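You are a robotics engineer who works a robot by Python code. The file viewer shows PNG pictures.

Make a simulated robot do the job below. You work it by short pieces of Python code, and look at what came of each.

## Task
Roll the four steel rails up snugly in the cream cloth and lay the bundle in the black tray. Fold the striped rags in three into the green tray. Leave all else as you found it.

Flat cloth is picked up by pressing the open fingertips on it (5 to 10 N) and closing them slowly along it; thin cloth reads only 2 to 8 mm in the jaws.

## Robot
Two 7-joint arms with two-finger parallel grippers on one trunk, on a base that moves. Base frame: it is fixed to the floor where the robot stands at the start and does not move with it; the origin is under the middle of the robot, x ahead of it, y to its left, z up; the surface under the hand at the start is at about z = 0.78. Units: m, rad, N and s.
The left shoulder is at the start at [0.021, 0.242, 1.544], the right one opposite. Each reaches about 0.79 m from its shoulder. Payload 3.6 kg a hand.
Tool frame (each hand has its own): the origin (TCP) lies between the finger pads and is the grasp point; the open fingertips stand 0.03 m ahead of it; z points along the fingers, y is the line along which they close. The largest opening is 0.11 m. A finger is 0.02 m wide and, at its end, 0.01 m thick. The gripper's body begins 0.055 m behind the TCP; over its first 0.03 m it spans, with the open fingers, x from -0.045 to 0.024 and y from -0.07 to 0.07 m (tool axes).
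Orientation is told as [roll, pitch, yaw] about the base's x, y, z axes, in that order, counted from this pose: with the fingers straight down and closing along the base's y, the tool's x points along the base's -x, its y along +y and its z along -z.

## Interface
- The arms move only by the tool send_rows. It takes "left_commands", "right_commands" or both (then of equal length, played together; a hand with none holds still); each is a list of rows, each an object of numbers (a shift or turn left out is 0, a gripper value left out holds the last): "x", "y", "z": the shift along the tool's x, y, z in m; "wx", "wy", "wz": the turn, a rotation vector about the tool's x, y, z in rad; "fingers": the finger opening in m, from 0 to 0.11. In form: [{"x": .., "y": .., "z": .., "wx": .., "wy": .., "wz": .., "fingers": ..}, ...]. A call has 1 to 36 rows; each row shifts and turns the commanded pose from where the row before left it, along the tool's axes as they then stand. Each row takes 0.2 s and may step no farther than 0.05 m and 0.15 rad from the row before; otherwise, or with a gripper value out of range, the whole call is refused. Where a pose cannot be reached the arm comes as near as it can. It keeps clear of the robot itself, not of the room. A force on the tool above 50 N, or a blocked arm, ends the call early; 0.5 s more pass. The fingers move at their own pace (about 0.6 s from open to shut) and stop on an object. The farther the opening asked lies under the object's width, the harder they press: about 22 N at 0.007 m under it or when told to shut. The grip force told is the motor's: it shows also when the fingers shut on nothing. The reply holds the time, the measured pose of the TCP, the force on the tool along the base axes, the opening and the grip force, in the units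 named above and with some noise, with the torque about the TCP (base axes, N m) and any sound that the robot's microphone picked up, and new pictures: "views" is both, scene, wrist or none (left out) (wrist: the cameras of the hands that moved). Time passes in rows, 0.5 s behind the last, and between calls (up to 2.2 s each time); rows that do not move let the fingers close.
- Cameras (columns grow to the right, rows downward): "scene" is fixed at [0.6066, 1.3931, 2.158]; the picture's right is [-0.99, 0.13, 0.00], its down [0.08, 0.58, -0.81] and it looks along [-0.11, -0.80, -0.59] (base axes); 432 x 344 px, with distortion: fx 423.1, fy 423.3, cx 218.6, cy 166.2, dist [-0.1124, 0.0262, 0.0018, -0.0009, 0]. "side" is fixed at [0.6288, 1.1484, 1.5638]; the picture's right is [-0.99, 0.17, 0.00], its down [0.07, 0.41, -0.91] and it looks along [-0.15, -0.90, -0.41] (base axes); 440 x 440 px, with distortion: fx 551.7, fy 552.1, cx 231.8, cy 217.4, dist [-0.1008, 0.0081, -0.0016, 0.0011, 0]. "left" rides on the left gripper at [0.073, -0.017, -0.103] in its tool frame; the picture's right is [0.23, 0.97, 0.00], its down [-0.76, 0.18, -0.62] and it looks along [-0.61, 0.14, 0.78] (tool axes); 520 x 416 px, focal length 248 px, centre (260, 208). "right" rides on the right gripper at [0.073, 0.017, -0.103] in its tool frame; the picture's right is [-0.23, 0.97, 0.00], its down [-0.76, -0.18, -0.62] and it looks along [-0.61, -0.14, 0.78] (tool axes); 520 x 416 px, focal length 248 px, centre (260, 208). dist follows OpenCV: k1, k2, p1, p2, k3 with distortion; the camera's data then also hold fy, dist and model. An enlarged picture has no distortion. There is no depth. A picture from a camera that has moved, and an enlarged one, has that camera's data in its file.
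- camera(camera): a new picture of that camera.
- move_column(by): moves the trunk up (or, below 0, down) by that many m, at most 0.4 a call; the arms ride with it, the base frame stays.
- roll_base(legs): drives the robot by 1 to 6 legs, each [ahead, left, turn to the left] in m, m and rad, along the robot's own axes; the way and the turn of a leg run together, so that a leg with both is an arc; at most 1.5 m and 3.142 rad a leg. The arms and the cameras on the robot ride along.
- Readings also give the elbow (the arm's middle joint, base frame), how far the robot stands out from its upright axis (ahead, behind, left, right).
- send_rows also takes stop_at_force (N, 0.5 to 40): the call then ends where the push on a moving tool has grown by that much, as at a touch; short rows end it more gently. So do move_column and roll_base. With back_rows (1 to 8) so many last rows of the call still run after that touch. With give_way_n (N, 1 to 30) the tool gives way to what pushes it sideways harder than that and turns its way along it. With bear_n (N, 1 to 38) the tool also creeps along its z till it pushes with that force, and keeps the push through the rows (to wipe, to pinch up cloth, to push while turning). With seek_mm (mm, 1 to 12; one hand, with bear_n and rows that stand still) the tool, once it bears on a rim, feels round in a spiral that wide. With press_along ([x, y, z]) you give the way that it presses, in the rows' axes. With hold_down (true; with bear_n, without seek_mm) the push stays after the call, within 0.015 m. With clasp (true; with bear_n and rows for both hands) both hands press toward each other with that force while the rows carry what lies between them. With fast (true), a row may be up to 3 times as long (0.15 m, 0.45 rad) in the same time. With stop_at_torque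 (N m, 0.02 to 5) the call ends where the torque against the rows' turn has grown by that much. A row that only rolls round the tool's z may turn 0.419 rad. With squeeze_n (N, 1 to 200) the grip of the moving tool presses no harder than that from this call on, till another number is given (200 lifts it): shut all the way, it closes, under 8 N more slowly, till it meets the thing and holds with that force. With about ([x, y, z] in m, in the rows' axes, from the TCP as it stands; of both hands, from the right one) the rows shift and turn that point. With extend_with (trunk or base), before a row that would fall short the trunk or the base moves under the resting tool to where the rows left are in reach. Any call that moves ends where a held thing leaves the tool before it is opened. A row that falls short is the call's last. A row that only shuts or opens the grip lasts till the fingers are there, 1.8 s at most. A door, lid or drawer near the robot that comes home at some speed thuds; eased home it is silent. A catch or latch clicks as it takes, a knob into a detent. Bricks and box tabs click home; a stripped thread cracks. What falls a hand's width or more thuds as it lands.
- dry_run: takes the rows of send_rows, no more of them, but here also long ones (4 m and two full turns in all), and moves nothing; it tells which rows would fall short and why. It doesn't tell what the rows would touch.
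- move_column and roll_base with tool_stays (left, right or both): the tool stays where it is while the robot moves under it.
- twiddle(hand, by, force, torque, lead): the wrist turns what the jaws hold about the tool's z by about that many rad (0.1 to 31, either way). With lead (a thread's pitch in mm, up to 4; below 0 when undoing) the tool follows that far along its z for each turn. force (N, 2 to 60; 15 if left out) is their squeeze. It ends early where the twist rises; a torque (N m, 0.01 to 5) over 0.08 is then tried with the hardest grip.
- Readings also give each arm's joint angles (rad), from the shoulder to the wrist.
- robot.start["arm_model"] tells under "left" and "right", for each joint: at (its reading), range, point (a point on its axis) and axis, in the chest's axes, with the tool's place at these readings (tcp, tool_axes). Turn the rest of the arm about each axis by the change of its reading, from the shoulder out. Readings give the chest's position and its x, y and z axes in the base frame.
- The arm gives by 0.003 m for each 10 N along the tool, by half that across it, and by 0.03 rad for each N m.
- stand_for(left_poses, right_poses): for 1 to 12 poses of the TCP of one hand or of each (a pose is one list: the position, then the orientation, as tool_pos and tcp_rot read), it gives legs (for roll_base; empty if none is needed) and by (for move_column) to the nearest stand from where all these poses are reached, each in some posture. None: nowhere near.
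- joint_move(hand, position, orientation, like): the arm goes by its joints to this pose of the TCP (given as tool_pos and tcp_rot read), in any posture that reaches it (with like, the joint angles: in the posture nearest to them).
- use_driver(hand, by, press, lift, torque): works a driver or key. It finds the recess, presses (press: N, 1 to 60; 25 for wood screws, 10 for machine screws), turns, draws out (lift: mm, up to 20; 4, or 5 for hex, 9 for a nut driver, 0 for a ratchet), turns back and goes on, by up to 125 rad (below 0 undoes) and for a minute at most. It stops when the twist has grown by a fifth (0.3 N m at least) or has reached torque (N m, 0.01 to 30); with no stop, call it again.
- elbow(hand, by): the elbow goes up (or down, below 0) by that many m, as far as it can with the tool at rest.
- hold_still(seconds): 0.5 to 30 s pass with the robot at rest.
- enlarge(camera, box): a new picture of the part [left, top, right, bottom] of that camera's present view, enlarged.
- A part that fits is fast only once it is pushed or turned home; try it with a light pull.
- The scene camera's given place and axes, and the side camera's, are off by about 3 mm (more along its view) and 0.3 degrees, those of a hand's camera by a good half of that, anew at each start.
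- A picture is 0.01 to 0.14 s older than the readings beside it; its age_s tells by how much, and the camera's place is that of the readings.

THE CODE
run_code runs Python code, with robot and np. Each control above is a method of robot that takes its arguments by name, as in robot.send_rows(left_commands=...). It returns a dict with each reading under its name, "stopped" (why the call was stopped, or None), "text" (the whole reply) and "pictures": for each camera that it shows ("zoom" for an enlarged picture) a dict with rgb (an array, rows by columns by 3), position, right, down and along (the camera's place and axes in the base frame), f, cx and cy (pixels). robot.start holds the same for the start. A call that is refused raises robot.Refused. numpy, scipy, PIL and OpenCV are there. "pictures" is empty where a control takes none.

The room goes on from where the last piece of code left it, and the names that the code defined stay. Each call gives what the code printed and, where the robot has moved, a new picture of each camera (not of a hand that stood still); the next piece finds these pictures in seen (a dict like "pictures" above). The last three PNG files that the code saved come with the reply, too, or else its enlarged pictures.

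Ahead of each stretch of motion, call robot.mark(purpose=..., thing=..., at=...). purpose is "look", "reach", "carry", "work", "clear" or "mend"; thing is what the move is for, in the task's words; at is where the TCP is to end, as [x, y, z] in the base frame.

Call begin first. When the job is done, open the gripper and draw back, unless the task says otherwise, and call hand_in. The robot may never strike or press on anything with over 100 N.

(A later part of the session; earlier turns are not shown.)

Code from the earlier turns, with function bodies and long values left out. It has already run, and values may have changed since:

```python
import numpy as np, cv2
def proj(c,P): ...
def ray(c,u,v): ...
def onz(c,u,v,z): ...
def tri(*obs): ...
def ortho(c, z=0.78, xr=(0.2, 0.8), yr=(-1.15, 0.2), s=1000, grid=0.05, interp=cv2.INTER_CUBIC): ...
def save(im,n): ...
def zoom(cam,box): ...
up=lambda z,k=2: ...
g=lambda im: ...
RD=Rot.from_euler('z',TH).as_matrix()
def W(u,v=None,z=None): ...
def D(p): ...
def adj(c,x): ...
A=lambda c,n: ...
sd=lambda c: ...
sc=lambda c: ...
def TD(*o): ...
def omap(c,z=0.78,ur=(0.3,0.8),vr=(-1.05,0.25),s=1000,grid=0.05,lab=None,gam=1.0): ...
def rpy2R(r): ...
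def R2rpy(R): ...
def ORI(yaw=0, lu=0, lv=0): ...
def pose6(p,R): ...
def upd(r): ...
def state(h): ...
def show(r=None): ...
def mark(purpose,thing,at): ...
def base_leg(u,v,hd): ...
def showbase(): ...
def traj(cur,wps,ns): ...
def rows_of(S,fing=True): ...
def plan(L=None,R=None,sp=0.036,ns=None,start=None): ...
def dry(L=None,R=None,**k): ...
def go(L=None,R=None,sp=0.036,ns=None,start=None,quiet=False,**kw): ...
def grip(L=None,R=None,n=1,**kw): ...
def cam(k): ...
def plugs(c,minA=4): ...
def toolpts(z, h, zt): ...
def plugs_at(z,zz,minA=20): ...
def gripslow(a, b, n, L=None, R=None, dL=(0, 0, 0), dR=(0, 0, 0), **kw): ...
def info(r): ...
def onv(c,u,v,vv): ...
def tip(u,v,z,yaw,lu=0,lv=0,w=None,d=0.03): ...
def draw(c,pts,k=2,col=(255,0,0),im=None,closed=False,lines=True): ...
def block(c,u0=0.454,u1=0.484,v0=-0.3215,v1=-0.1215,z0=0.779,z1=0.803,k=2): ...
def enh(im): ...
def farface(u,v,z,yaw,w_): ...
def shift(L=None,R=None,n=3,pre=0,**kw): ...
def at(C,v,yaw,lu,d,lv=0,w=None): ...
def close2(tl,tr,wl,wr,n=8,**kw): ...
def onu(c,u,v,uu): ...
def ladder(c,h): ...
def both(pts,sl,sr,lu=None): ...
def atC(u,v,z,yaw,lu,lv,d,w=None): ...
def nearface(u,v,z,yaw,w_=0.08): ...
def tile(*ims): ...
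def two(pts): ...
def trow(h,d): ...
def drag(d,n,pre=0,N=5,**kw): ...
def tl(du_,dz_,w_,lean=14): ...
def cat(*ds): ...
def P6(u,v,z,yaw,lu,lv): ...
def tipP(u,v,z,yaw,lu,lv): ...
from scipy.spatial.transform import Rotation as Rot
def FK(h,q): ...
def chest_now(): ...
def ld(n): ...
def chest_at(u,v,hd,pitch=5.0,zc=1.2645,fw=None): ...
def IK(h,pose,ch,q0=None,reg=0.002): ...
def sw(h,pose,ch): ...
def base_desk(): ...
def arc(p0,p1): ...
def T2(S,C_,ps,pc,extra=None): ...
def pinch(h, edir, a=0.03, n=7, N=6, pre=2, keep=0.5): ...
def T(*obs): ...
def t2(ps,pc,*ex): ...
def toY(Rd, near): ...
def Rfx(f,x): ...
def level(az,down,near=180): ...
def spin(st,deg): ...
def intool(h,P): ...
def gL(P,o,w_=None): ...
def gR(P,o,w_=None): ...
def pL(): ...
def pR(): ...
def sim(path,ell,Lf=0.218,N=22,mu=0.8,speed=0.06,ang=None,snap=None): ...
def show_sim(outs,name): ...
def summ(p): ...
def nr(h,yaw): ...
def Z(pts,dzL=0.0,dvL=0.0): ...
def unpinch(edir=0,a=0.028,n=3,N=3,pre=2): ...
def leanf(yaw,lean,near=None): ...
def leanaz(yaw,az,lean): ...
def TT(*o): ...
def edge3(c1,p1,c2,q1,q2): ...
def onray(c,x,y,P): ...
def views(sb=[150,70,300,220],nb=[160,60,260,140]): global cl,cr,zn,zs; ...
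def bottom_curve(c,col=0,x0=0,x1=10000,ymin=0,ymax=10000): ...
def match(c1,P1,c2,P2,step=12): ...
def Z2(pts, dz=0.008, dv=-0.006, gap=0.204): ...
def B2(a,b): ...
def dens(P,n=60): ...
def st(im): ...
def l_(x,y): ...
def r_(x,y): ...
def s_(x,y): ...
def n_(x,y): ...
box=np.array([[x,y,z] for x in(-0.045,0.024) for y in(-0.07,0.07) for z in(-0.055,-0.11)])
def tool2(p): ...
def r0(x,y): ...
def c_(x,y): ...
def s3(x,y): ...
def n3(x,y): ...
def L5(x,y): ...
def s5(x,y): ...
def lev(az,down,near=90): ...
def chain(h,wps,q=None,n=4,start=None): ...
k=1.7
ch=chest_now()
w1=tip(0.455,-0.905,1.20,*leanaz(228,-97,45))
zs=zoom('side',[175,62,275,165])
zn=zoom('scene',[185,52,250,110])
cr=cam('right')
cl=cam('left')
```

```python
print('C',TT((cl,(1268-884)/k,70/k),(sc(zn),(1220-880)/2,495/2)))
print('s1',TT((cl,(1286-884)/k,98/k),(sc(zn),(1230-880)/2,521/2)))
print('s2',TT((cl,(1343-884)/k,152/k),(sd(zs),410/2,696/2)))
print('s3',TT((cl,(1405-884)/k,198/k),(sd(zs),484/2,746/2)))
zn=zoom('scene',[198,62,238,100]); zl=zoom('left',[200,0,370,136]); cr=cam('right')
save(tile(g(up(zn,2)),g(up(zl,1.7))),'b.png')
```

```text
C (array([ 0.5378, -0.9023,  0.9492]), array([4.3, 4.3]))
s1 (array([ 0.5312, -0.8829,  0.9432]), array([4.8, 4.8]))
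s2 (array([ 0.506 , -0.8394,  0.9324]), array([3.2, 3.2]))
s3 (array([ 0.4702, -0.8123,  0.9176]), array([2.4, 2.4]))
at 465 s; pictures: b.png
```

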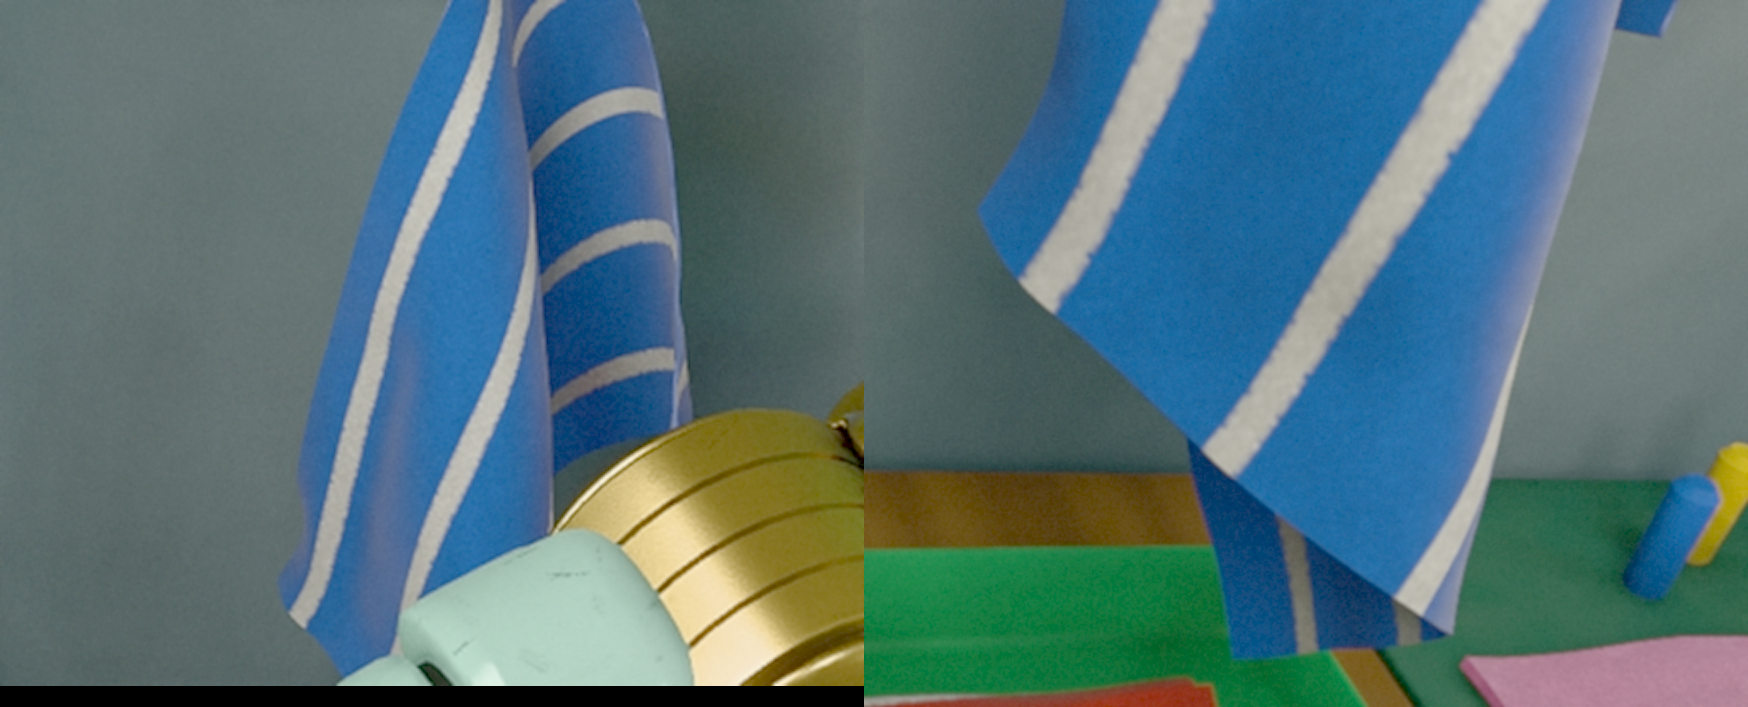

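```python
sR=state('right'); tA=np.array([0.455,-0.905,1.20]); C0=np.array([0.538,-0.902,0.949])
def rz(a): return Rot.from_euler('z',a,degrees=True).as_matrix()
qfin=np.array([1.42,0.86,-1.61,1.64,1.16,-0.96,1.66])
for (uA,vA,dl) in [(0.46,-0.80,20),(0.46,-0.75,25),(0.46,-0.70,30),(0.45,-0.70,38),(0.45,-0.65,42),(0.43,-0.75,30)]:
    o=spin(sR,dl); w=tip(uA,vA,1.19,*o); q,e,P=IK('right',w,ch)
    C=np.array([uA,vA,1.19])+rz(dl)@(C0-tA)
    print('A',uA,vA,dl,'e',round(e,4),np.round(q,2),'elb',np.round(P[3],2),'wr',np.round(P[5],2),'C',C.round(3))
    for mm,dn in [(0,45),(15,45),(15,35),(30,35)]:
        az=122+dl+mm; ol=lev(az,dn,-20); d=np.array([np.cos(np.radians(az)),np.sin(np.radians(az)),0])
        for back in (0,0.05):
            wl=tip(*(C+0.02*d+[0,0,0.012]),*ol,d=0.03+back); ql,el,Pl=IK('left',wl,ch,qfin)
            Rg=RD.T@ORI(*ol)
            print('    az',az,'dn',dn,'back',back,np.round(ol,0),'e',round(el,4),np.round(ql,2),'elb',np.round(Pl[3],2),'wr',np.round(Pl[5],2))
```

```text
A 0.46 -0.8 20 e 0.0 [ 1.99 -0.19 -1.42  1.47  2.2  -2.65 -2.72] elb [ 0.19 -0.81  1.3 ] wr [ 0.42 -0.65  1.35] C [ 0.537 -0.769  0.939]
    az 142 dn 45 back 0 [-29. -38.  26.] e 0.0192 [ 1.39  0.33 -1.25  0.88  2.85 -2.6   2.02] elb [ 0.58 -0.56  1.13] wr [ 0.64 -0.84  1.11]
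    az 142 dn 45 back 0.05 [-29. -38.  26.] e 0.0303 [ 1.57 -0.03 -1.25  0.04  2.85 -2.85  1.76] elb [ 0.5  -0.63  1.18] wr [ 0.67 -0.87  1.14]
    az 157 dn 45 back 0 [-17. -43.  16.] e 0.0014 [ 1.33  0.38 -1.14  0.91  2.85 -2.54  2.19] elb [ 0.59 -0.54  1.12] wr [ 0.66 -0.82  1.11]
    az 157 dn 45 back 0.05 [-17. -43.  16.] e 0.0176 [ 1.4   0.34 -1.05  0.78  2.85 -2.67  2.23] elb [ 0.59 -0.55  1.14] wr [ 0.69 -0.83  1.14]
    az 157 dn 35 back 0 [-14. -53.  19.] e 0.0257 [ 1.25  0.33 -0.96  0.82  2.85 -2.64  2.24] elb [ 0.58 -0.54  1.1 ] wr [ 0.67 -0.82  1.08]
    az 157 dn 35 back 0.05 [-14. -53.  19.] e 0.0345 [ 1.52  0.06 -1.    0.04  2.85 -2.85  1.99] elb [ 0.53 -0.62  1.17] wr [ 0.71 -0.83  1.11]
    az 172 dn 35 back 0 [ -5. -55.   7.] e 0.0005 [ 1.22  0.42 -0.96  0.89  2.85 -2.44  2.28] elb [ 0.6  -0.52  1.09] wr [ 0.7  -0.79  1.08]
    az 172 dn 35 back 0.05 [ -5. -55.   7.] e 0.0148 [ 1.26  0.37 -0.77  0.75  2.85 -2.68  2.42] elb [ 0.59 -0.53  1.1 ] wr [ 0.73 -0.79  1.11]
A 0.46 -0.75 25 e 0.0 [ 2.04 -0.24 -1.42  1.54  2.25 -2.62 -2.68] elb [ 0.2  -0.8   1.32] wr [ 0.41 -0.6   1.35] C [ 0.534 -0.712  0.939]
    az 147 dn 45 back 0 [-25. -40.  23.] e 0.0113 [ 1.37  0.58 -1.34  1.26  2.85 -2.36  2.03] elb [ 0.63 -0.49  1.13] wr [ 0.64 -0.78  1.11]
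    az 147 dn 45 back 0.05 [-25. -40.  23.] e 0.0299 [ 1.43  0.57 -1.31  1.18  2.85 -2.41  2.03] elb [ 0.63 -0.5   1.15] wr [ 0.66 -0.78  1.15]
    az 162 dn 45 back 0 [-13. -44.  13.] e 0.0002 [ 1.45  0.68 -1.51  1.3   2.85 -2.05  1.96] elb [ 0.64 -0.47  1.15] wr [ 0.66 -0.75  1.11]
    az 162 dn 45 back 0.05 [-13. -44.  13.] e 0.0124 [ 1.33  0.64 -1.14  1.22  2.85 -2.39  2.23] elb [ 0.64 -0.47  1.13] wr [ 0.69 -0.76  1.14]
    az 162 dn 35 back 0 [-11. -54.  15.] e 0.018 [ 1.15  0.6  -1.02  1.23  2.85 -2.38  2.24] elb [ 0.62 -0.47  1.08] wr [ 0.68 -0.75  1.08]
    az 162 dn 35 back 0.05 [-11. -54.  15.] e 0.0361 [ 1.22  0.6  -0.99  1.14  2.85 -2.44  2.24] elb [ 0.63 -0.47  1.1 ] wr [ 0.71 -0.75  1.11]
    az 177 dn 35 back 0 [ -2. -55.   2.] e 0.0002 [ 1.23  0.74 -1.23  1.3   2.85 -2.01  2.1 ] elb [ 0.64 -0.44  1.11] wr [ 0.69 -0.72  1.08]
    az 177 dn 35 back 0.05 [ -2. -55.   2.] e 0.0102 [ 1.1   0.65 -0.81  1.2   2.85 -2.39  2.4 ] elb [ 0.63 -0.45  1.08] wr [ 0.73 -0.72  1.11]
A 0.46 -0.7 30 e 0.0 [ 2.08 -0.31 -1.41  1.58  2.29 -2.6  -2.65] elb [ 0.21 -0.78  1.33] wr [ 0.4  -0.56  1.35] C [ 0.53  -0.656  0.939]
    az 152 dn 45 back 0 [-21. -41.  19.] e 0.0015 [ 1.38  0.79 -1.43  1.51  2.85 -2.18  2.  ] elb [ 0.65 -0.43  1.14] wr [ 0.65 -0.72  1.11]
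    az 152 dn 45 back 0.05 [-21. -41.  19.] e 0.0221 [ 1.44  0.8  -1.38  1.47  2.85 -2.24  2.03] elb [ 0.66 -0.43  1.16] wr [ 0.67 -0.72  1.15]
    az 167 dn 45 back 0 [ -9. -44.   9.] e 0.0001 [ 1.54  0.9  -1.69  1.59  2.81 -1.79  1.89] elb [ 0.67 -0.41  1.18] wr [ 0.66 -0.69  1.11]
    az 167 dn 45 back 0.05 [ -9. -44.   9.] e 0.0051 [ 1.29  0.87 -1.18  1.5   2.85 -2.21  2.21] elb [ 0.66 -0.4   1.13] wr [ 0.69 -0.69  1.14]
    az 167 dn 35 back 0 [ -8. -54.  11.] e 0.0087 [ 1.06  0.81 -1.02  1.49  2.85 -2.22  2.21] elb [ 0.64 -0.4   1.09] wr [ 0.68 -0.69  1.08]
    az 167 dn 35 back 0.05 [ -8. -54.  11.] e 0.029 [ 1.13  0.83 -1.    1.43  2.85 -2.26  2.22] elb [ 0.65 -0.4   1.1 ] wr [ 0.71 -0.68  1.11]
    az 182 dn 35 back 0 [  1. -55.  -2.] e 0.0001 [ 1.32  0.99 -1.46  1.58  2.85 -1.7   1.94] elb [ 0.66 -0.37  1.14] wr [ 0.69 -0.65  1.08]
    az 182 dn 35 back 0.05 [  1. -55.  -2.] e 0.0041 [ 0.96  0.88 -0.78  1.48  2.85 -2.21  2.36] elb [ 0.64 -0.37  1.08] wr [ 0.73 -0.65  1.11]
A 0.45 -0.7 38 e 0.0 [ 2.01 -0.24 -1.35  1.72  2.23 -2.61 -2.72] elb [ 0.2  -0.8   1.31] wr [ 0.37 -0.57  1.35] C [ 0.514 -0.647  0.939]
    az 160 dn 45 back 0 [-14. -43.  14.] e 0.0001 [ 1.57  0.87 -1.73  1.64  2.82 -1.82  1.86] elb [ 0.67 -0.41  1.18] wr [ 0.64 -0.69  1.11]
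    az 160 dn 45 back 0.05 [-14. -43.  14.] e 0.0095 [ 1.36  0.86 -1.29  1.56  2.85 -2.18  2.14] elb [ 0.66 -0.41  1.15] wr [ 0.67 -0.7   1.14]
    az 175 dn 45 back 0 [ -4. -45.   4.] e 0.0001 [ 1.51  0.99 -1.65  1.74  2.72 -1.62  1.96] elb [ 0.67 -0.38  1.17] wr [ 0.65 -0.66  1.11]
    az 175 dn 45 back 0.05 [ -4. -45.   4.] e 0.0001 [ 1.6   1.   -1.66  1.64  2.85 -1.78  1.99] elb [ 0.67 -0.38  1.19] wr [ 0.68 -0.66  1.14]
    az 175 dn 35 back 0 [ -3. -55.   4.] e 0.0001 [ 1.28  0.96 -1.41  1.61  2.85 -1.8   1.98] elb [ 0.66 -0.38  1.13] wr [ 0.67 -0.66  1.08]
    az 175 dn 35 back 0.05 [ -3. -55.   4.] e 0.0118 [ 1.01  0.89 -0.88  1.54  2.85 -2.19  2.3 ] elb [ 0.65 -0.37  1.09] wr [ 0.71 -0.66  1.11]
    az 190 dn 35 back 0 [  6. -55.  -8.] e 0.0001 [ 1.33  1.09 -1.53  1.75  2.77 -1.45  1.93] elb [ 0.67 -0.34  1.15] wr [ 0.67 -0.62  1.08]
    az 190 dn 35 back 0.05 [  6. -55.  -8.] e 0.0001 [ 1.27  1.12 -1.33  1.66  2.85 -1.68  2.03] elb [ 0.67 -0.33  1.15] wr [ 0.71 -0.61  1.11]
A 0.45 -0.65 42 e 0.0 [ 2.06 -0.34 -1.33  1.72  2.26 -2.59 -2.69] elb [ 0.21 -0.77  1.32] wr [ 0.36 -0.52  1.35] C [ 0.51  -0.592  0.939]
    az 164 dn 45 back 0 [-11. -44.  11.] e 0.0001 [ 1.57  1.07 -1.75  1.86  2.75 -1.72  1.87] elb [ 0.67 -0.35  1.18] wr [ 0.64 -0.63  1.11]
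    az 164 dn 45 back 0.05 [-11. -44.  11.] e 0.0028 [ 1.37  1.07 -1.37  1.76  2.85 -2.04  2.08] elb [ 0.67 -0.35  1.16] wr [ 0.67 -0.64  1.14]
    az 179 dn 45 back 0 [ -1. -45.   1.] e 0.0 [ 1.49  1.18 -1.67  1.94  2.65 -1.53  1.96] elb [ 0.67 -0.32  1.18] wr [ 0.65 -0.59  1.11]
    az 179 dn 45 back 0.05 [ -1. -45.   1.] e 0.0001 [ 1.59  1.21 -1.66  1.85  2.79 -1.7   2.  ] elb [ 0.67 -0.31  1.19] wr [ 0.68 -0.6   1.14]
    az 179 dn 35 back 0 [ -1. -55.   1.] e 0.0001 [ 1.39  1.16 -1.63  1.82  2.84 -1.61  1.85] elb [ 0.67 -0.32  1.17] wr [ 0.67 -0.59  1.08]
    az 179 dn 35 back 0.05 [ -1. -55.   1.] e 0.0073 [ 0.85  1.09 -0.8   1.73  2.85 -2.07  2.24] elb [ 0.65 -0.31  1.1 ] wr [ 0.71 -0.59  1.11]
    az 194 dn 35 back 0 [  8. -54. -11.] e 0.0 [ 1.32  1.29 -1.58  1.94  2.74 -1.34  1.87] elb [ 0.66 -0.28  1.17] wr [ 0.67 -0.55  1.08]
    az 194 dn 35 back 0.05 [  8. -54. -11.] e 0.0001 [ 1.31  1.34 -1.46  1.85  2.85 -1.54  1.93] elb [ 0.66 -0.27  1.18] wr [ 0.7  -0.54  1.11]
A 0.43 -0.75 30 e 0.0 [ 2.05 -0.13 -1.41  1.74  2.27 -2.6  -2.67] elb [ 0.18 -0.82  1.32] wr [ 0.37 -0.61  1.35] C [ 0.5   -0.706  0.939]
    az 152 dn 45 back 0 [-21. -41.  19.] e 0.0003 [ 1.43  0.62 -1.48  1.38  2.85 -2.14  2.  ] elb [ 0.64 -0.48  1.14] wr [ 0.62 -0.77  1.11]
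    az 152 dn 45 back 0.05 [-21. -41.  19.] e 0.0179 [ 1.39  0.61 -1.27  1.32  2.85 -2.33  2.14] elb [ 0.63 -0.48  1.14] wr [ 0.64 -0.77  1.14]
    az 167 dn 45 back 0 [ -9. -44.   9.] e 0.0001 [ 1.52  0.74 -1.64  1.49  2.79 -1.77  1.94] elb [ 0.65 -0.45  1.17] wr [ 0.63 -0.74  1.11]
    az 167 dn 45 back 0.05 [ -9. -44.   9.] e 0.0003 [ 1.41  0.72 -1.34  1.37  2.85 -2.11  2.16] elb [ 0.65 -0.46  1.15] wr [ 0.67 -0.74  1.14]
    az 167 dn 35 back 0 [ -8. -54.  11.] e 0.0007 [ 1.14  0.64 -1.08  1.35  2.85 -2.22  2.24] elb [ 0.63 -0.45  1.08] wr [ 0.66 -0.74  1.08]
    az 167 dn 35 back 0.05 [ -8. -54.  11.] e 0.0196 [ 1.15  0.64 -0.95  1.29  2.85 -2.34  2.33] elb [ 0.63 -0.46  1.09] wr [ 0.69 -0.74  1.11]
    az 182 dn 35 back 0 [  1. -55.  -2.] e 0.0001 [ 1.36  0.84 -1.5   1.51  2.83 -1.62  1.97] elb [ 0.66 -0.42  1.14] wr [ 0.66 -0.7   1.08]
    az 182 dn 35 back 0.05 [  1. -55.  -2.] e 0.0002 [ 1.23  0.82 -1.18  1.4   2.85 -1.95  2.17] elb [ 0.65 -0.41  1.12] wr [ 0.7  -0.7   1.11]
at 465 s; pictures: none, as the robot has not moved
```

```python
uA,vA,dl=0.42,-0.77,50
o=spin(sR,dl); wR=tip(uA,vA,1.195,*o); C=np.array([uA,vA,1.195])+rz(dl)@(C0-tA); print('C',C)
ol=lev(180,38,-20); d=np.array([-1,0,0.]); wL=tip(*(C+0.02*d+[0,0,0.012]),*ol,0.04,d=0.03+0.085)
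print(np.round(wL,3),np.round(wR[:6],3))
chain('left',[wL],n=8); chain('right',[wR],n=8)
dry(L=[wL],R=[wR],ns=[15])
out,S=plan([wL],[wR],ns=[15])
q=None
for s in S['left'][::2]:
    Rg=RD.T@ORI(*s[3:6]); q,e,P=IK('left',s,ch,q); print(np.round(s,3), round((s[:3]+box@Rg.T)[:,0].max(),3),np.round(q,2),np.round(P[3],2),np.round(P[5],2))
```

```text
C [ 0.4711 -0.7045  0.944 ]
[  0.542  -0.704   1.027  -0.    -52.      0.      0.04 ] [  0.405  -0.755   1.216 287.852  34.367 -31.005]
[  0.54  -0.7    1.03   0.   -52.     0.  ] err 0.0001 q [ 1.25  0.81 -1.1   1.46  2.85 -2.04  2.31] elb [ 0.65 -0.42  1.12] wr [ 0.69 -0.7   1.14]
[  0.41  -0.75   1.22 287.85  34.37 -31.01] err 0.0 q [ 1.74  0.01 -1.14  1.96  2.13 -2.75 -2.99] elb [ 0.15 -0.87  1.24] wr [ 0.31 -0.66  1.35]
15 rows: every row is in reach
[  0.585  -0.689   0.96   28.791 -57.749 -61.344   0.03 ] 0.698 [ 0.5   1.22 -0.83  1.88  2.79 -0.5   1.6 ] [ 0.63 -0.25  1.1 ] [ 0.66 -0.52  1.01]
[  0.582  -0.691   0.966  26.327 -57.257 -56.095   0.031] 0.702 [ 0.62  1.22 -0.9   1.86  2.71 -0.6   1.71] [ 0.64 -0.26  1.11] [ 0.67 -0.53  1.02]
[  0.576  -0.693   0.975  22.39  -56.471 -47.705   0.032] 0.704 [ 0.76  1.2  -0.97  1.83  2.62 -0.79  1.87] [ 0.65 -0.27  1.11] [ 0.68 -0.55  1.05]
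[  0.568  -0.695   0.986  17.551 -55.505 -37.396   0.034] 0.703 [ 0.91  1.15 -1.02  1.77  2.59 -1.04  1.99] [ 0.65 -0.3   1.12] [ 0.69 -0.58  1.07]
[  0.56   -0.698   0.998  12.385 -54.473 -26.388   0.036] 0.696 [ 1.05  1.07 -1.07  1.69  2.62 -1.32  2.08] [ 0.66 -0.33  1.12] [ 0.7  -0.61  1.1 ]
[  0.553  -0.701   1.009   7.464 -53.49  -15.904   0.037] 0.684 [ 1.17  0.99 -1.13  1.6   2.7  -1.58  2.15] [ 0.66 -0.36  1.13] [ 0.7  -0.65  1.12]
[  0.547  -0.703   1.019   3.363 -52.671  -7.165   0.039] 0.67 [ 1.27  0.9  -1.19  1.52  2.79 -1.79  2.19] [ 0.66 -0.39  1.13] [ 0.7  -0.68  1.13]
[  0.543  -0.704   1.025   0.653 -52.13   -1.392   0.04 ] 0.659 [ 1.3   0.84 -1.19  1.47  2.85 -1.95  2.24] [ 0.66 -0.41  1.13] [ 0.69 -0.7   1.14]
at 465 s; pictures: scene, side
```

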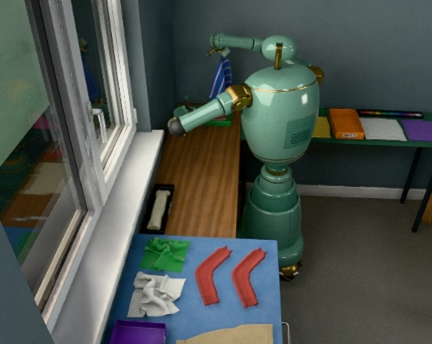

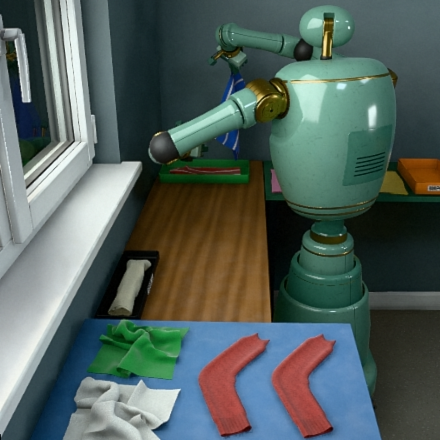

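```python
_state0=state
def state(h):
    s=_state0(h)
    if h=='right' and s[3]<0: s[3]+=360
    return s
uA,vA,dl=0.412,-0.755,50
wR=tip(uA,vA,1.195,*spin(sR,dl)); wRm=tip(0.432,-0.83,1.20,*spin(sR,dl/2)); C=np.array([uA,vA,1.195])+rz(dl)@(C0-tA)
wL=tip(*(C+0.02*d+[0,0,0.012]),*ol,0.04,d=0.03+0.075)
wLm=(0.545,-0.688,0.992,14,-52,-30,0.036)
chain('left',[wLm,wL],n=4); chain('right',[wRm,wR],n=4)
dry(L=[wLm,wL],R=[wRm,wR],ns=[8,9])
```

```text
[  0.55  -0.69   0.99  14.   -52.   -30.  ] err 0.0 q [ 0.99  1.14 -1.06  1.83  2.51 -1.15  2.08] elb [ 0.66 -0.31  1.12] wr [ 0.67 -0.59  1.09]
[  0.53  -0.69   1.02  -0.   -52.     0.  ] err 0.0 q [ 1.3   0.88 -1.23  1.57  2.84 -1.89  2.22] elb [ 0.66 -0.4   1.14] wr [ 0.68 -0.69  1.14]
[  0.43  -0.81   1.22 259.77  17.33 -42.17] err 0.0 q [ 1.95 -0.03 -1.36  1.64  2.18 -2.67 -2.8 ] elb [ 0.16 -0.85  1.3 ] wr [ 0.38 -0.68  1.36]
[  0.4   -0.74   1.22 287.85  34.37 -31.01] err 0.0 q [ 1.81  0.01 -1.19  2.    2.15 -2.68 -2.96] elb [ 0.15 -0.87  1.26] wr [ 0.31 -0.64  1.35]
17 rows: every row is in reach
at 465 s; pictures: scene, side
```

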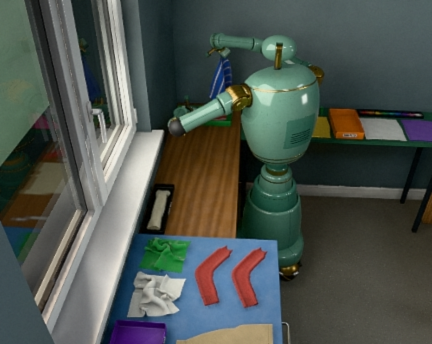

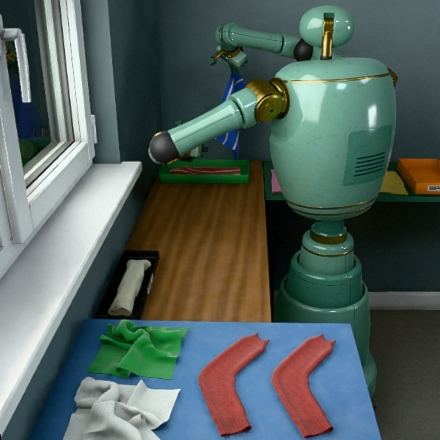

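```python
mark('reach','blue striped rag',wL)
r=go(L=[wLm,wL],R=[wRm,wR],ns=[8,9])
```

```text
["left joints allow a turn about the tool's z of: [5.76, -0.873]", "right joints allow a turn about the tool's z of: [6.283, -0.175]"]
left p [ 0.5252 -0.6897  1.0206] o [ -0.2 -52.1   0.1] w 0.04 gf 0.1 F [-0.2  0.2  0.6] elb [ 0.66 -0.4   1.13] q [ 1.27  0.87 -1.19  1.57  2.83 -1.91  2.24]
right p [ 0.3969 -0.7395  1.2161] o [287.6  34.  -31.1] w 0.002 gf 21.6 F [ 0.6  2.6 -1.5] elb [ 0.15 -0.87  1.27] q [ 1.83  0.02 -1.2   2.    2.13 -2.63 -2.98]
at 469 s; pictures: scene, right, left, side
```

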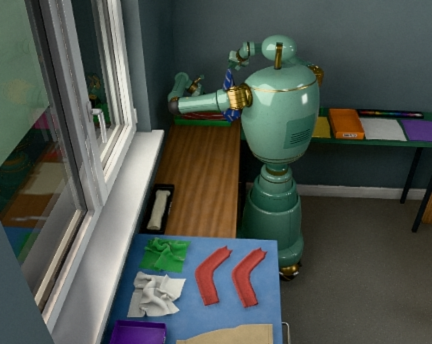

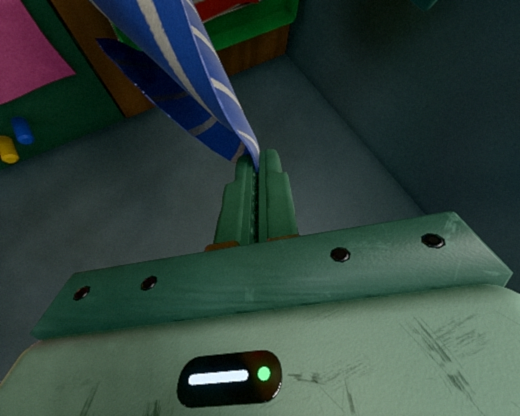

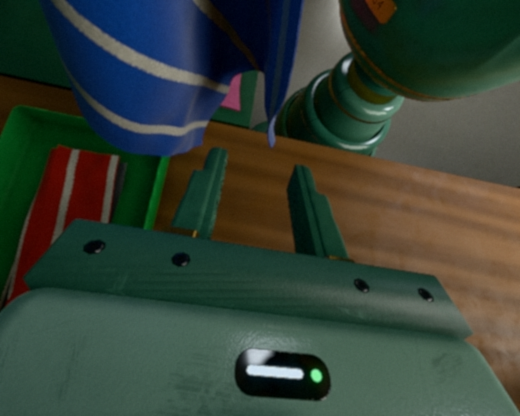

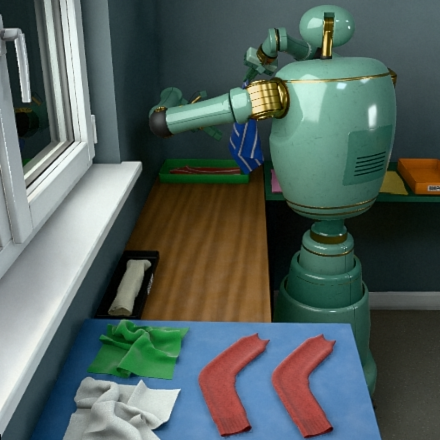

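```python
zs=zoom('side',[175,62,285,180]); zn=zoom('scene',[185,52,260,125]); cr=cam('right'); cl=cam('left')
save(tile(g(up(zs,2)),g(up(zn,2))),'b.png'); save(tile(g(up(cr,1.7)),g(up(cl,1.7))),'a.png')
```

```text
at 472 s; pictures: b.png, a.png
```

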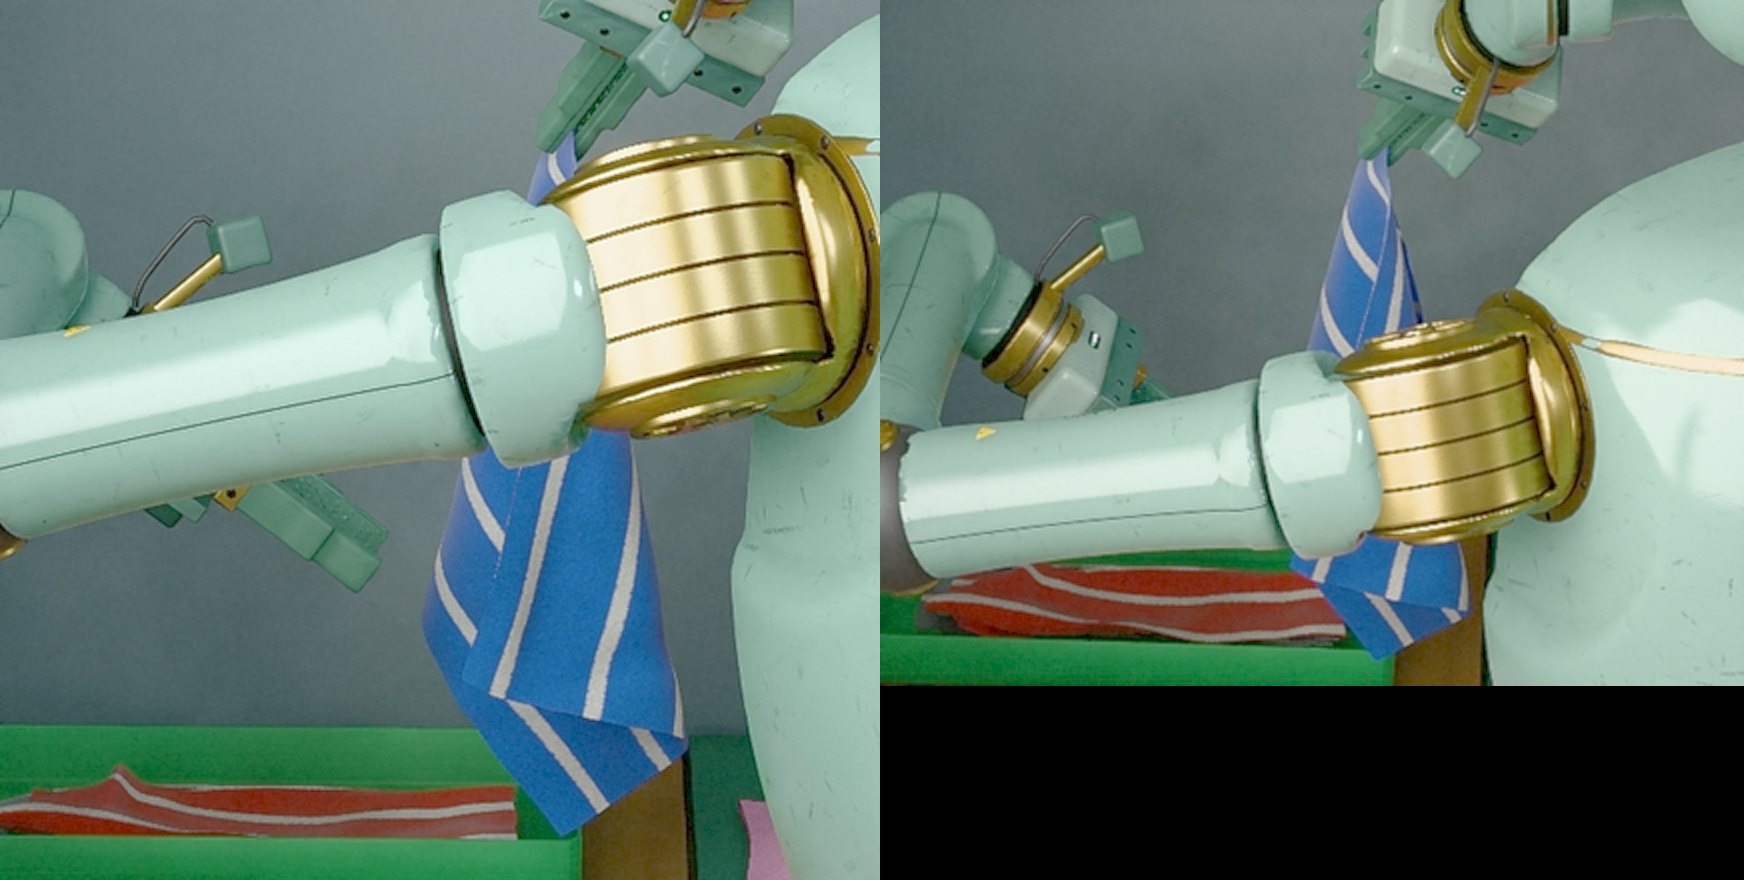

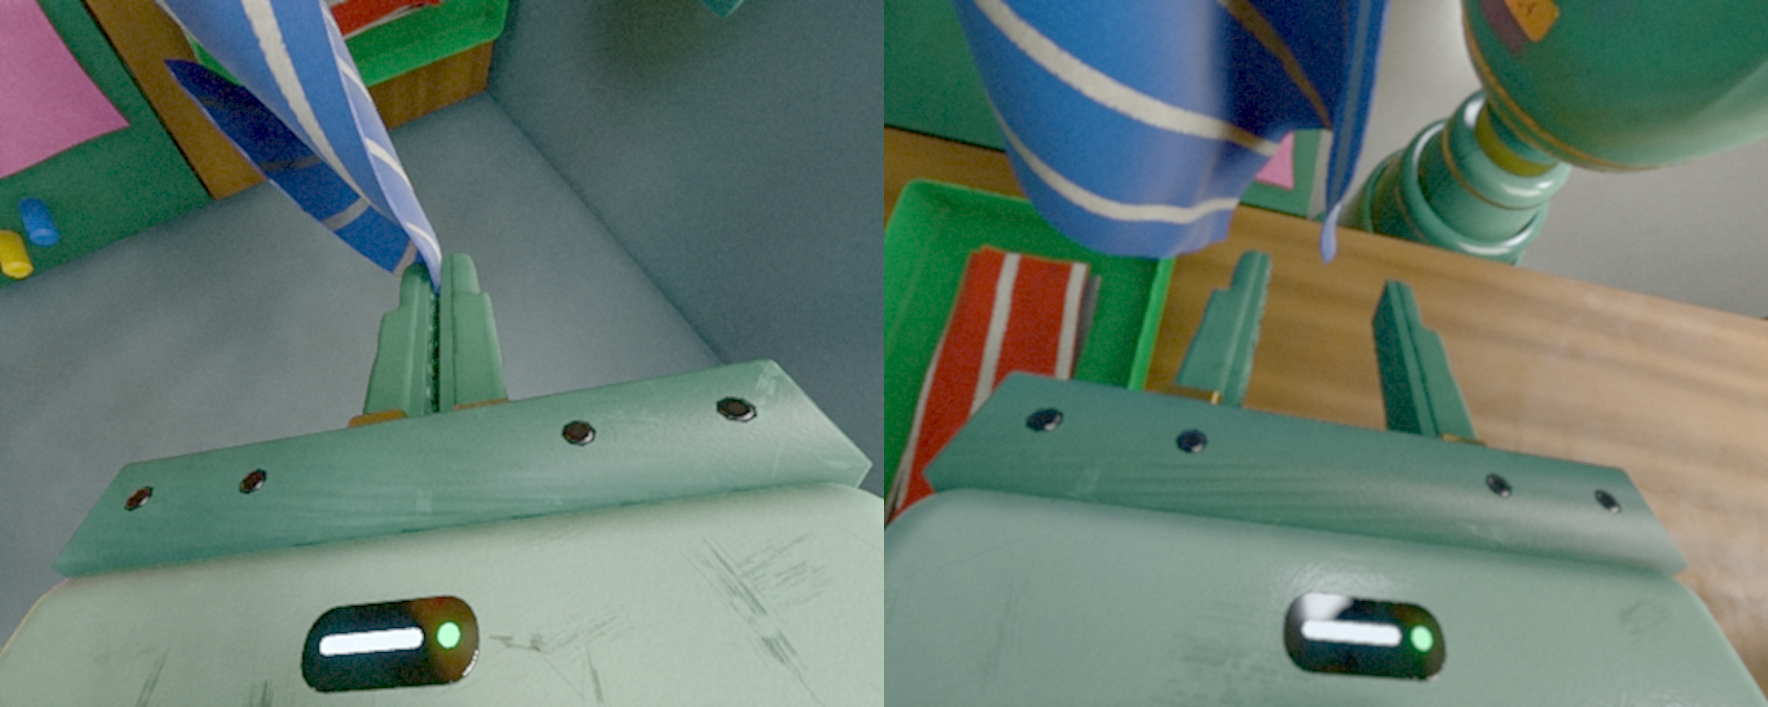

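```python
print('C',TT((cl,(1328-884)/k,261/k),(sd(zs),462/2,678/2)))
zs=zoom('side',[205,115,265,175]); zl=zoom('left',[200,40,350,160]); cl=cam('left')
save(tile(g(up(zs,2)),g(up(zl,1.7))),'b.png')
sL=state('left'); Rg=RD.T@ORI(*sL[3:6])
for x in(-0.01,0.01):
    for y in (-0.02,0.02,-0.03,0.03):
        P=sL[:3]+Rg@np.array([x,y,0.03]); print(x,y,P.round(4),(proj(sd(zs),W(P))[0]*2).round(0),(proj(cl,W(P))[0]*1.7+[884,0]).round(0))
```

```text
C (array([ 0.4577, -0.6845,  0.944 ]), array([4.5, 4.5]))
-0.01 -0.02 [ 0.5076 -0.7096  0.9943] [198. 339.] [1268.  299.]
-0.01 0.02 [ 0.5077 -0.6696  0.9943] [188. 384.] [1373.  320.]
-0.01 -0.03 [ 0.5075 -0.7196  0.9943] [201. 327.] [1240.  294.]
-0.01 0.03 [ 0.5078 -0.6596  0.9943] [185. 396.] [1398.  325.]
0.01 -0.02 [ 0.4953 -0.7096  1.0101] [246. 278.] [1276.  249.]
0.01 0.02 [ 0.4955 -0.6696  1.0101] [237. 322.] [1390.  274.]
0.01 -0.03 [ 0.4953 -0.7196  1.0101] [248. 267.] [1247.  243.]
0.01 0.03 [ 0.4955 -0.6596  1.01  ] [234. 334.] [1417.  280.]
at 473 s; pictures: b.png
```

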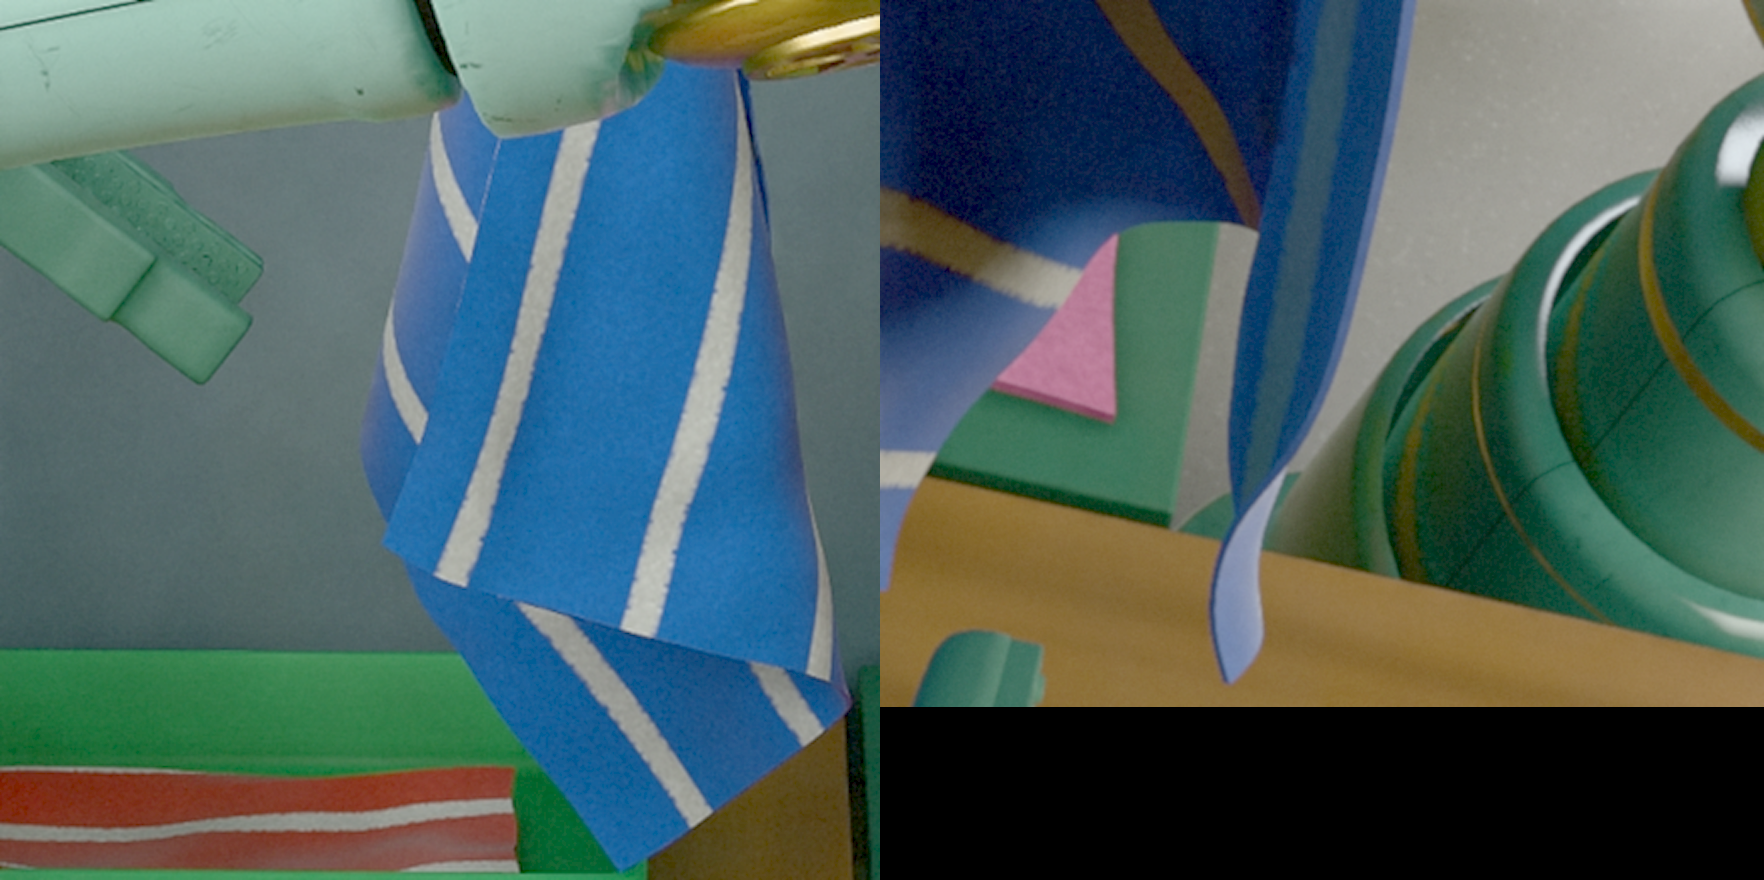

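```python
off=np.array([15,-8])
def S_(x,y): return (sd(zs),(x-off[0])/2,(y-off[1])/2)
Cc,e=TT((zl,(1230-880)/k,683/k),S_(383,545)); print('C',Cc,e)
def onv(c,x,y,v):
    p0=D(c['position']); dd=RD.T@ray(c,x,y); return p0+dd*(v-p0[1])/dd[1]
for nm,(x,y) in dict(C=(383,545),s1=(452,580),s2=(640,632),e1=(420,443),e2=(470,262)).items():
    print(nm,[onv(*S_(x,y),v).round(4) for v in (Cc[1],)])
for P in [Cc,]:
    print(intool('left',P))
for v in (-0.70,-0.69,-0.685,-0.68,-0.67):
    print(v,[ (proj(zl,W(onv(*S_(x,y),v)))[0]*1.7+[880,0]).round(0) for x,y in [(383,545),(452,580),(640,632),(420,443),(470,262)]])
```

```text
C [ 0.465  -0.6855  0.9454] [0.9 0.9]
C [array([ 0.4641, -0.6855,  0.9459])]
s1 [array([ 0.4468, -0.6855,  0.9368])]
s2 [array([ 0.3995, -0.6855,  0.9234])]
e1 [array([ 0.4547, -0.6855,  0.9725])]
e2 [array([ 0.4422, -0.6855,  1.0189])]
[-0.0224  0.004   0.0937]
-0.7 [array([1130.,  667.]), array([1140.,  592.]), array([1173.,  383.]), array([1163.,  515.]), array([1241.,  167.])]
-0.69 [array([1199.,  670.]), array([1206.,  593.]), array([1233.,  384.]), array([1241.,  517.]), array([1342.,  169.])]
-0.685 [array([1235.,  671.]), array([1239.,  594.]), array([1263.,  385.]), array([1281.,  518.]), array([1392.,  170.])]
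-0.68 [array([1270.,  672.]), array([1273.,  595.]), array([1293.,  386.]), array([1321.,  519.]), array([1444.,  171.])]
-0.67 [array([1342.,  674.]), array([1341.,  597.]), array([1354.,  387.]), array([1402.,  521.]), array([1547.,  172.])]
at 473 s; pictures: none, as the robot has not moved
```

```python
wG=tip(0.4406,-0.686,0.9488,0,-53,0,0.03)
mark('reach','blue striped rag',wG)
r=go(L=[wG],ns=[6])
zs=zoom('side',[205,115,265,175]); zl=zoom('left',[170,60,370,220])
save(tile(g(up(zs,2)),g(up(zl,1.7))),'b.png')
```

```text
["left joints allow a turn about the tool's z of: [6.109, -1.222]"]
left p [ 0.4643 -0.6865  0.9663] o [  0.1 -52.9   0. ] w 0.031 gf 0.1 F [-0.6 -0.   0.7] elb [ 0.65 -0.4   1.1 ] q [ 1.12  0.84 -1.19  1.7   2.62 -1.68  2.19]
right p [ 0.397  -0.7398  1.2161] o [287.5  34.  -31.1] w 0.002 gf 21.9 F [ 0.4  2.3 -1.6] elb [ 0.15 -0.87  1.27] q [ 1.83  0.02 -1.2   2.    2.13 -2.63 -2.98]
at 475 s; pictures: scene, left, side, b.png
```

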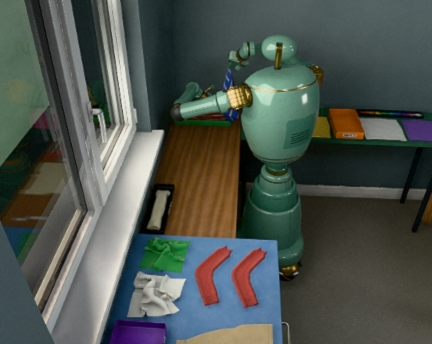

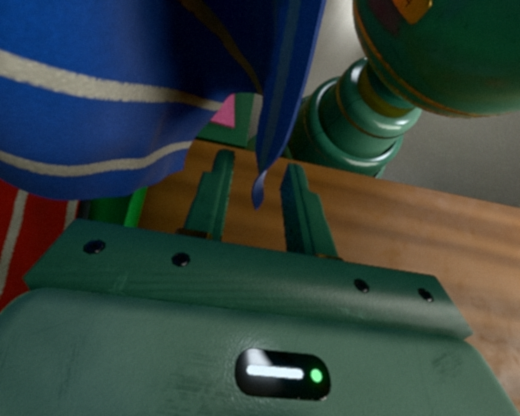

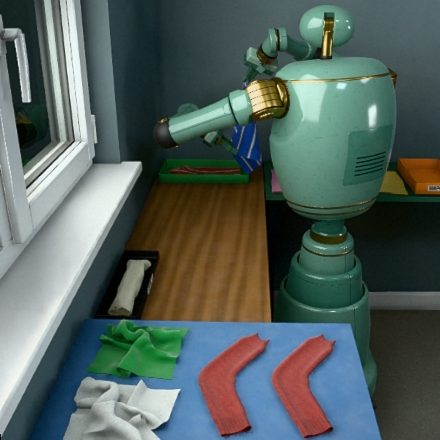

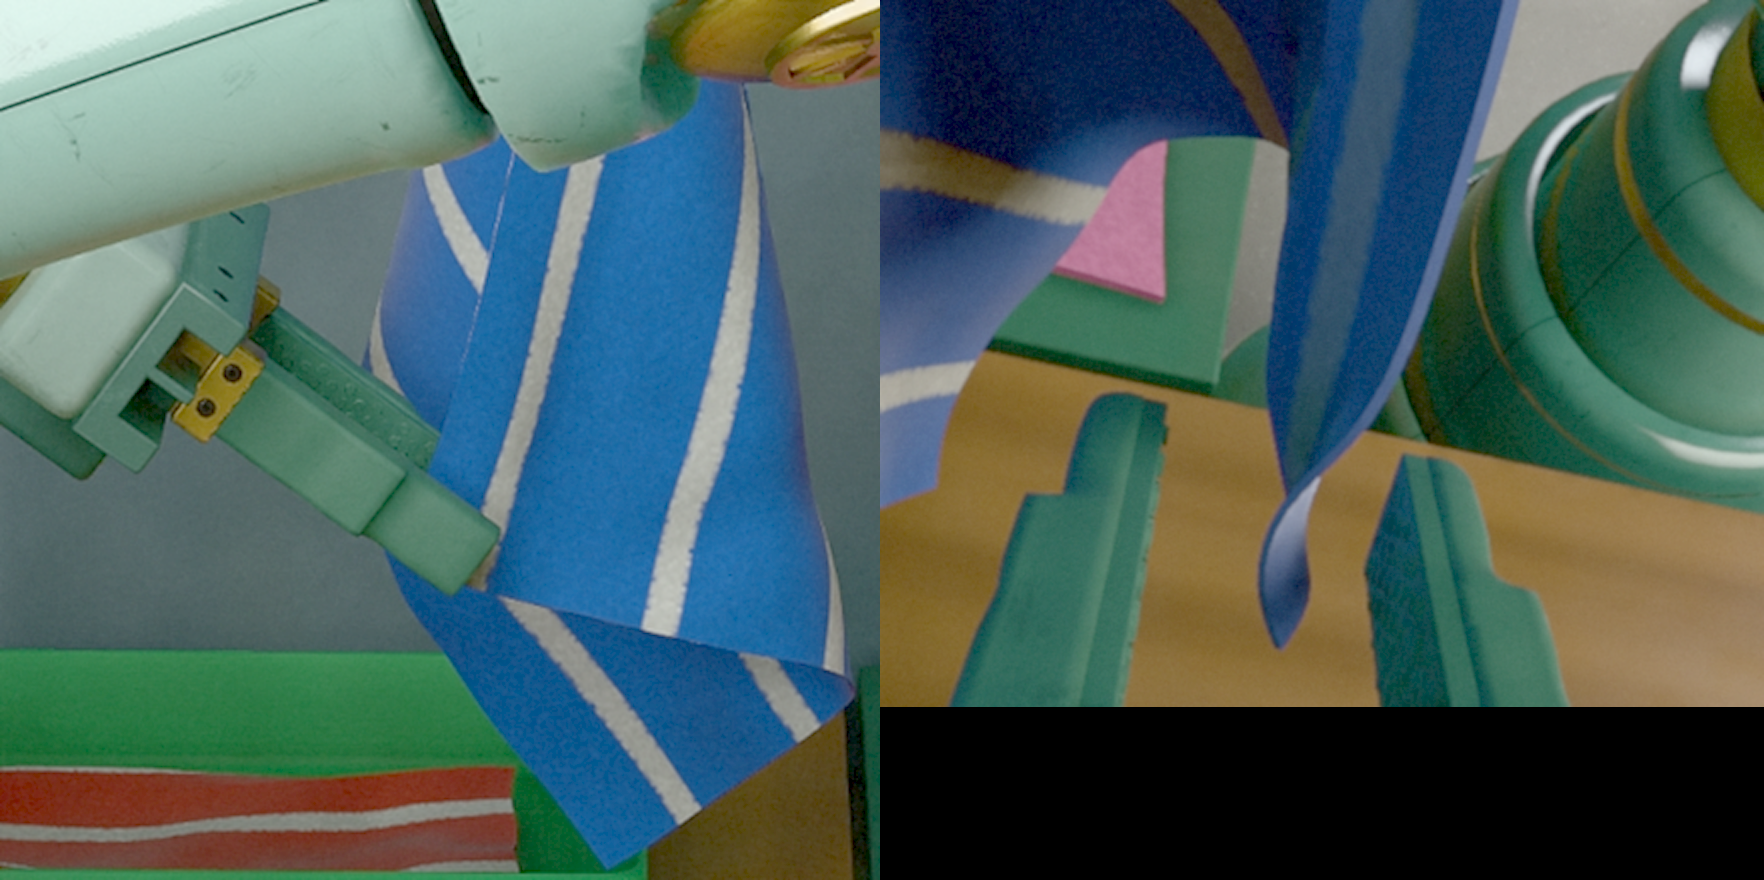

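```python
wG2=tip(0.4390,-0.686,0.9485,0,-53,0,0.0)
mark('reach','blue striped rag',wG2)
r=go(L=[wG2,wG2],ns=[3,2])
zs=zoom('side',[205,115,265,175]); zl=zoom('left',[170,60,370,220])
save(tile(g(up(zs,2)),g(up(zl,1.7))),'b.png')
```

```text
["left joints allow a turn about the tool's z of: [6.109, -1.222]"]
left p [ 0.4637 -0.686   0.9675] o [  0.1 -53.   -0. ] w 0.0023 gf 5.9 F [-0.3  0.1  0.9] elb [ 0.65 -0.4   1.1 ] q [ 1.12  0.84 -1.19  1.71  2.62 -1.68  2.19]
right p [ 0.397  -0.7398  1.2161] o [287.5  34.  -31.1] w 0.002 gf 22.0 F [ 0.4  2.4 -1.6] elb [ 0.15 -0.87  1.27] q [ 1.83  0.02 -1.2   2.    2.13 -2.63 -2.98]
at 481 s; pictures: scene, left, side, b.png
```

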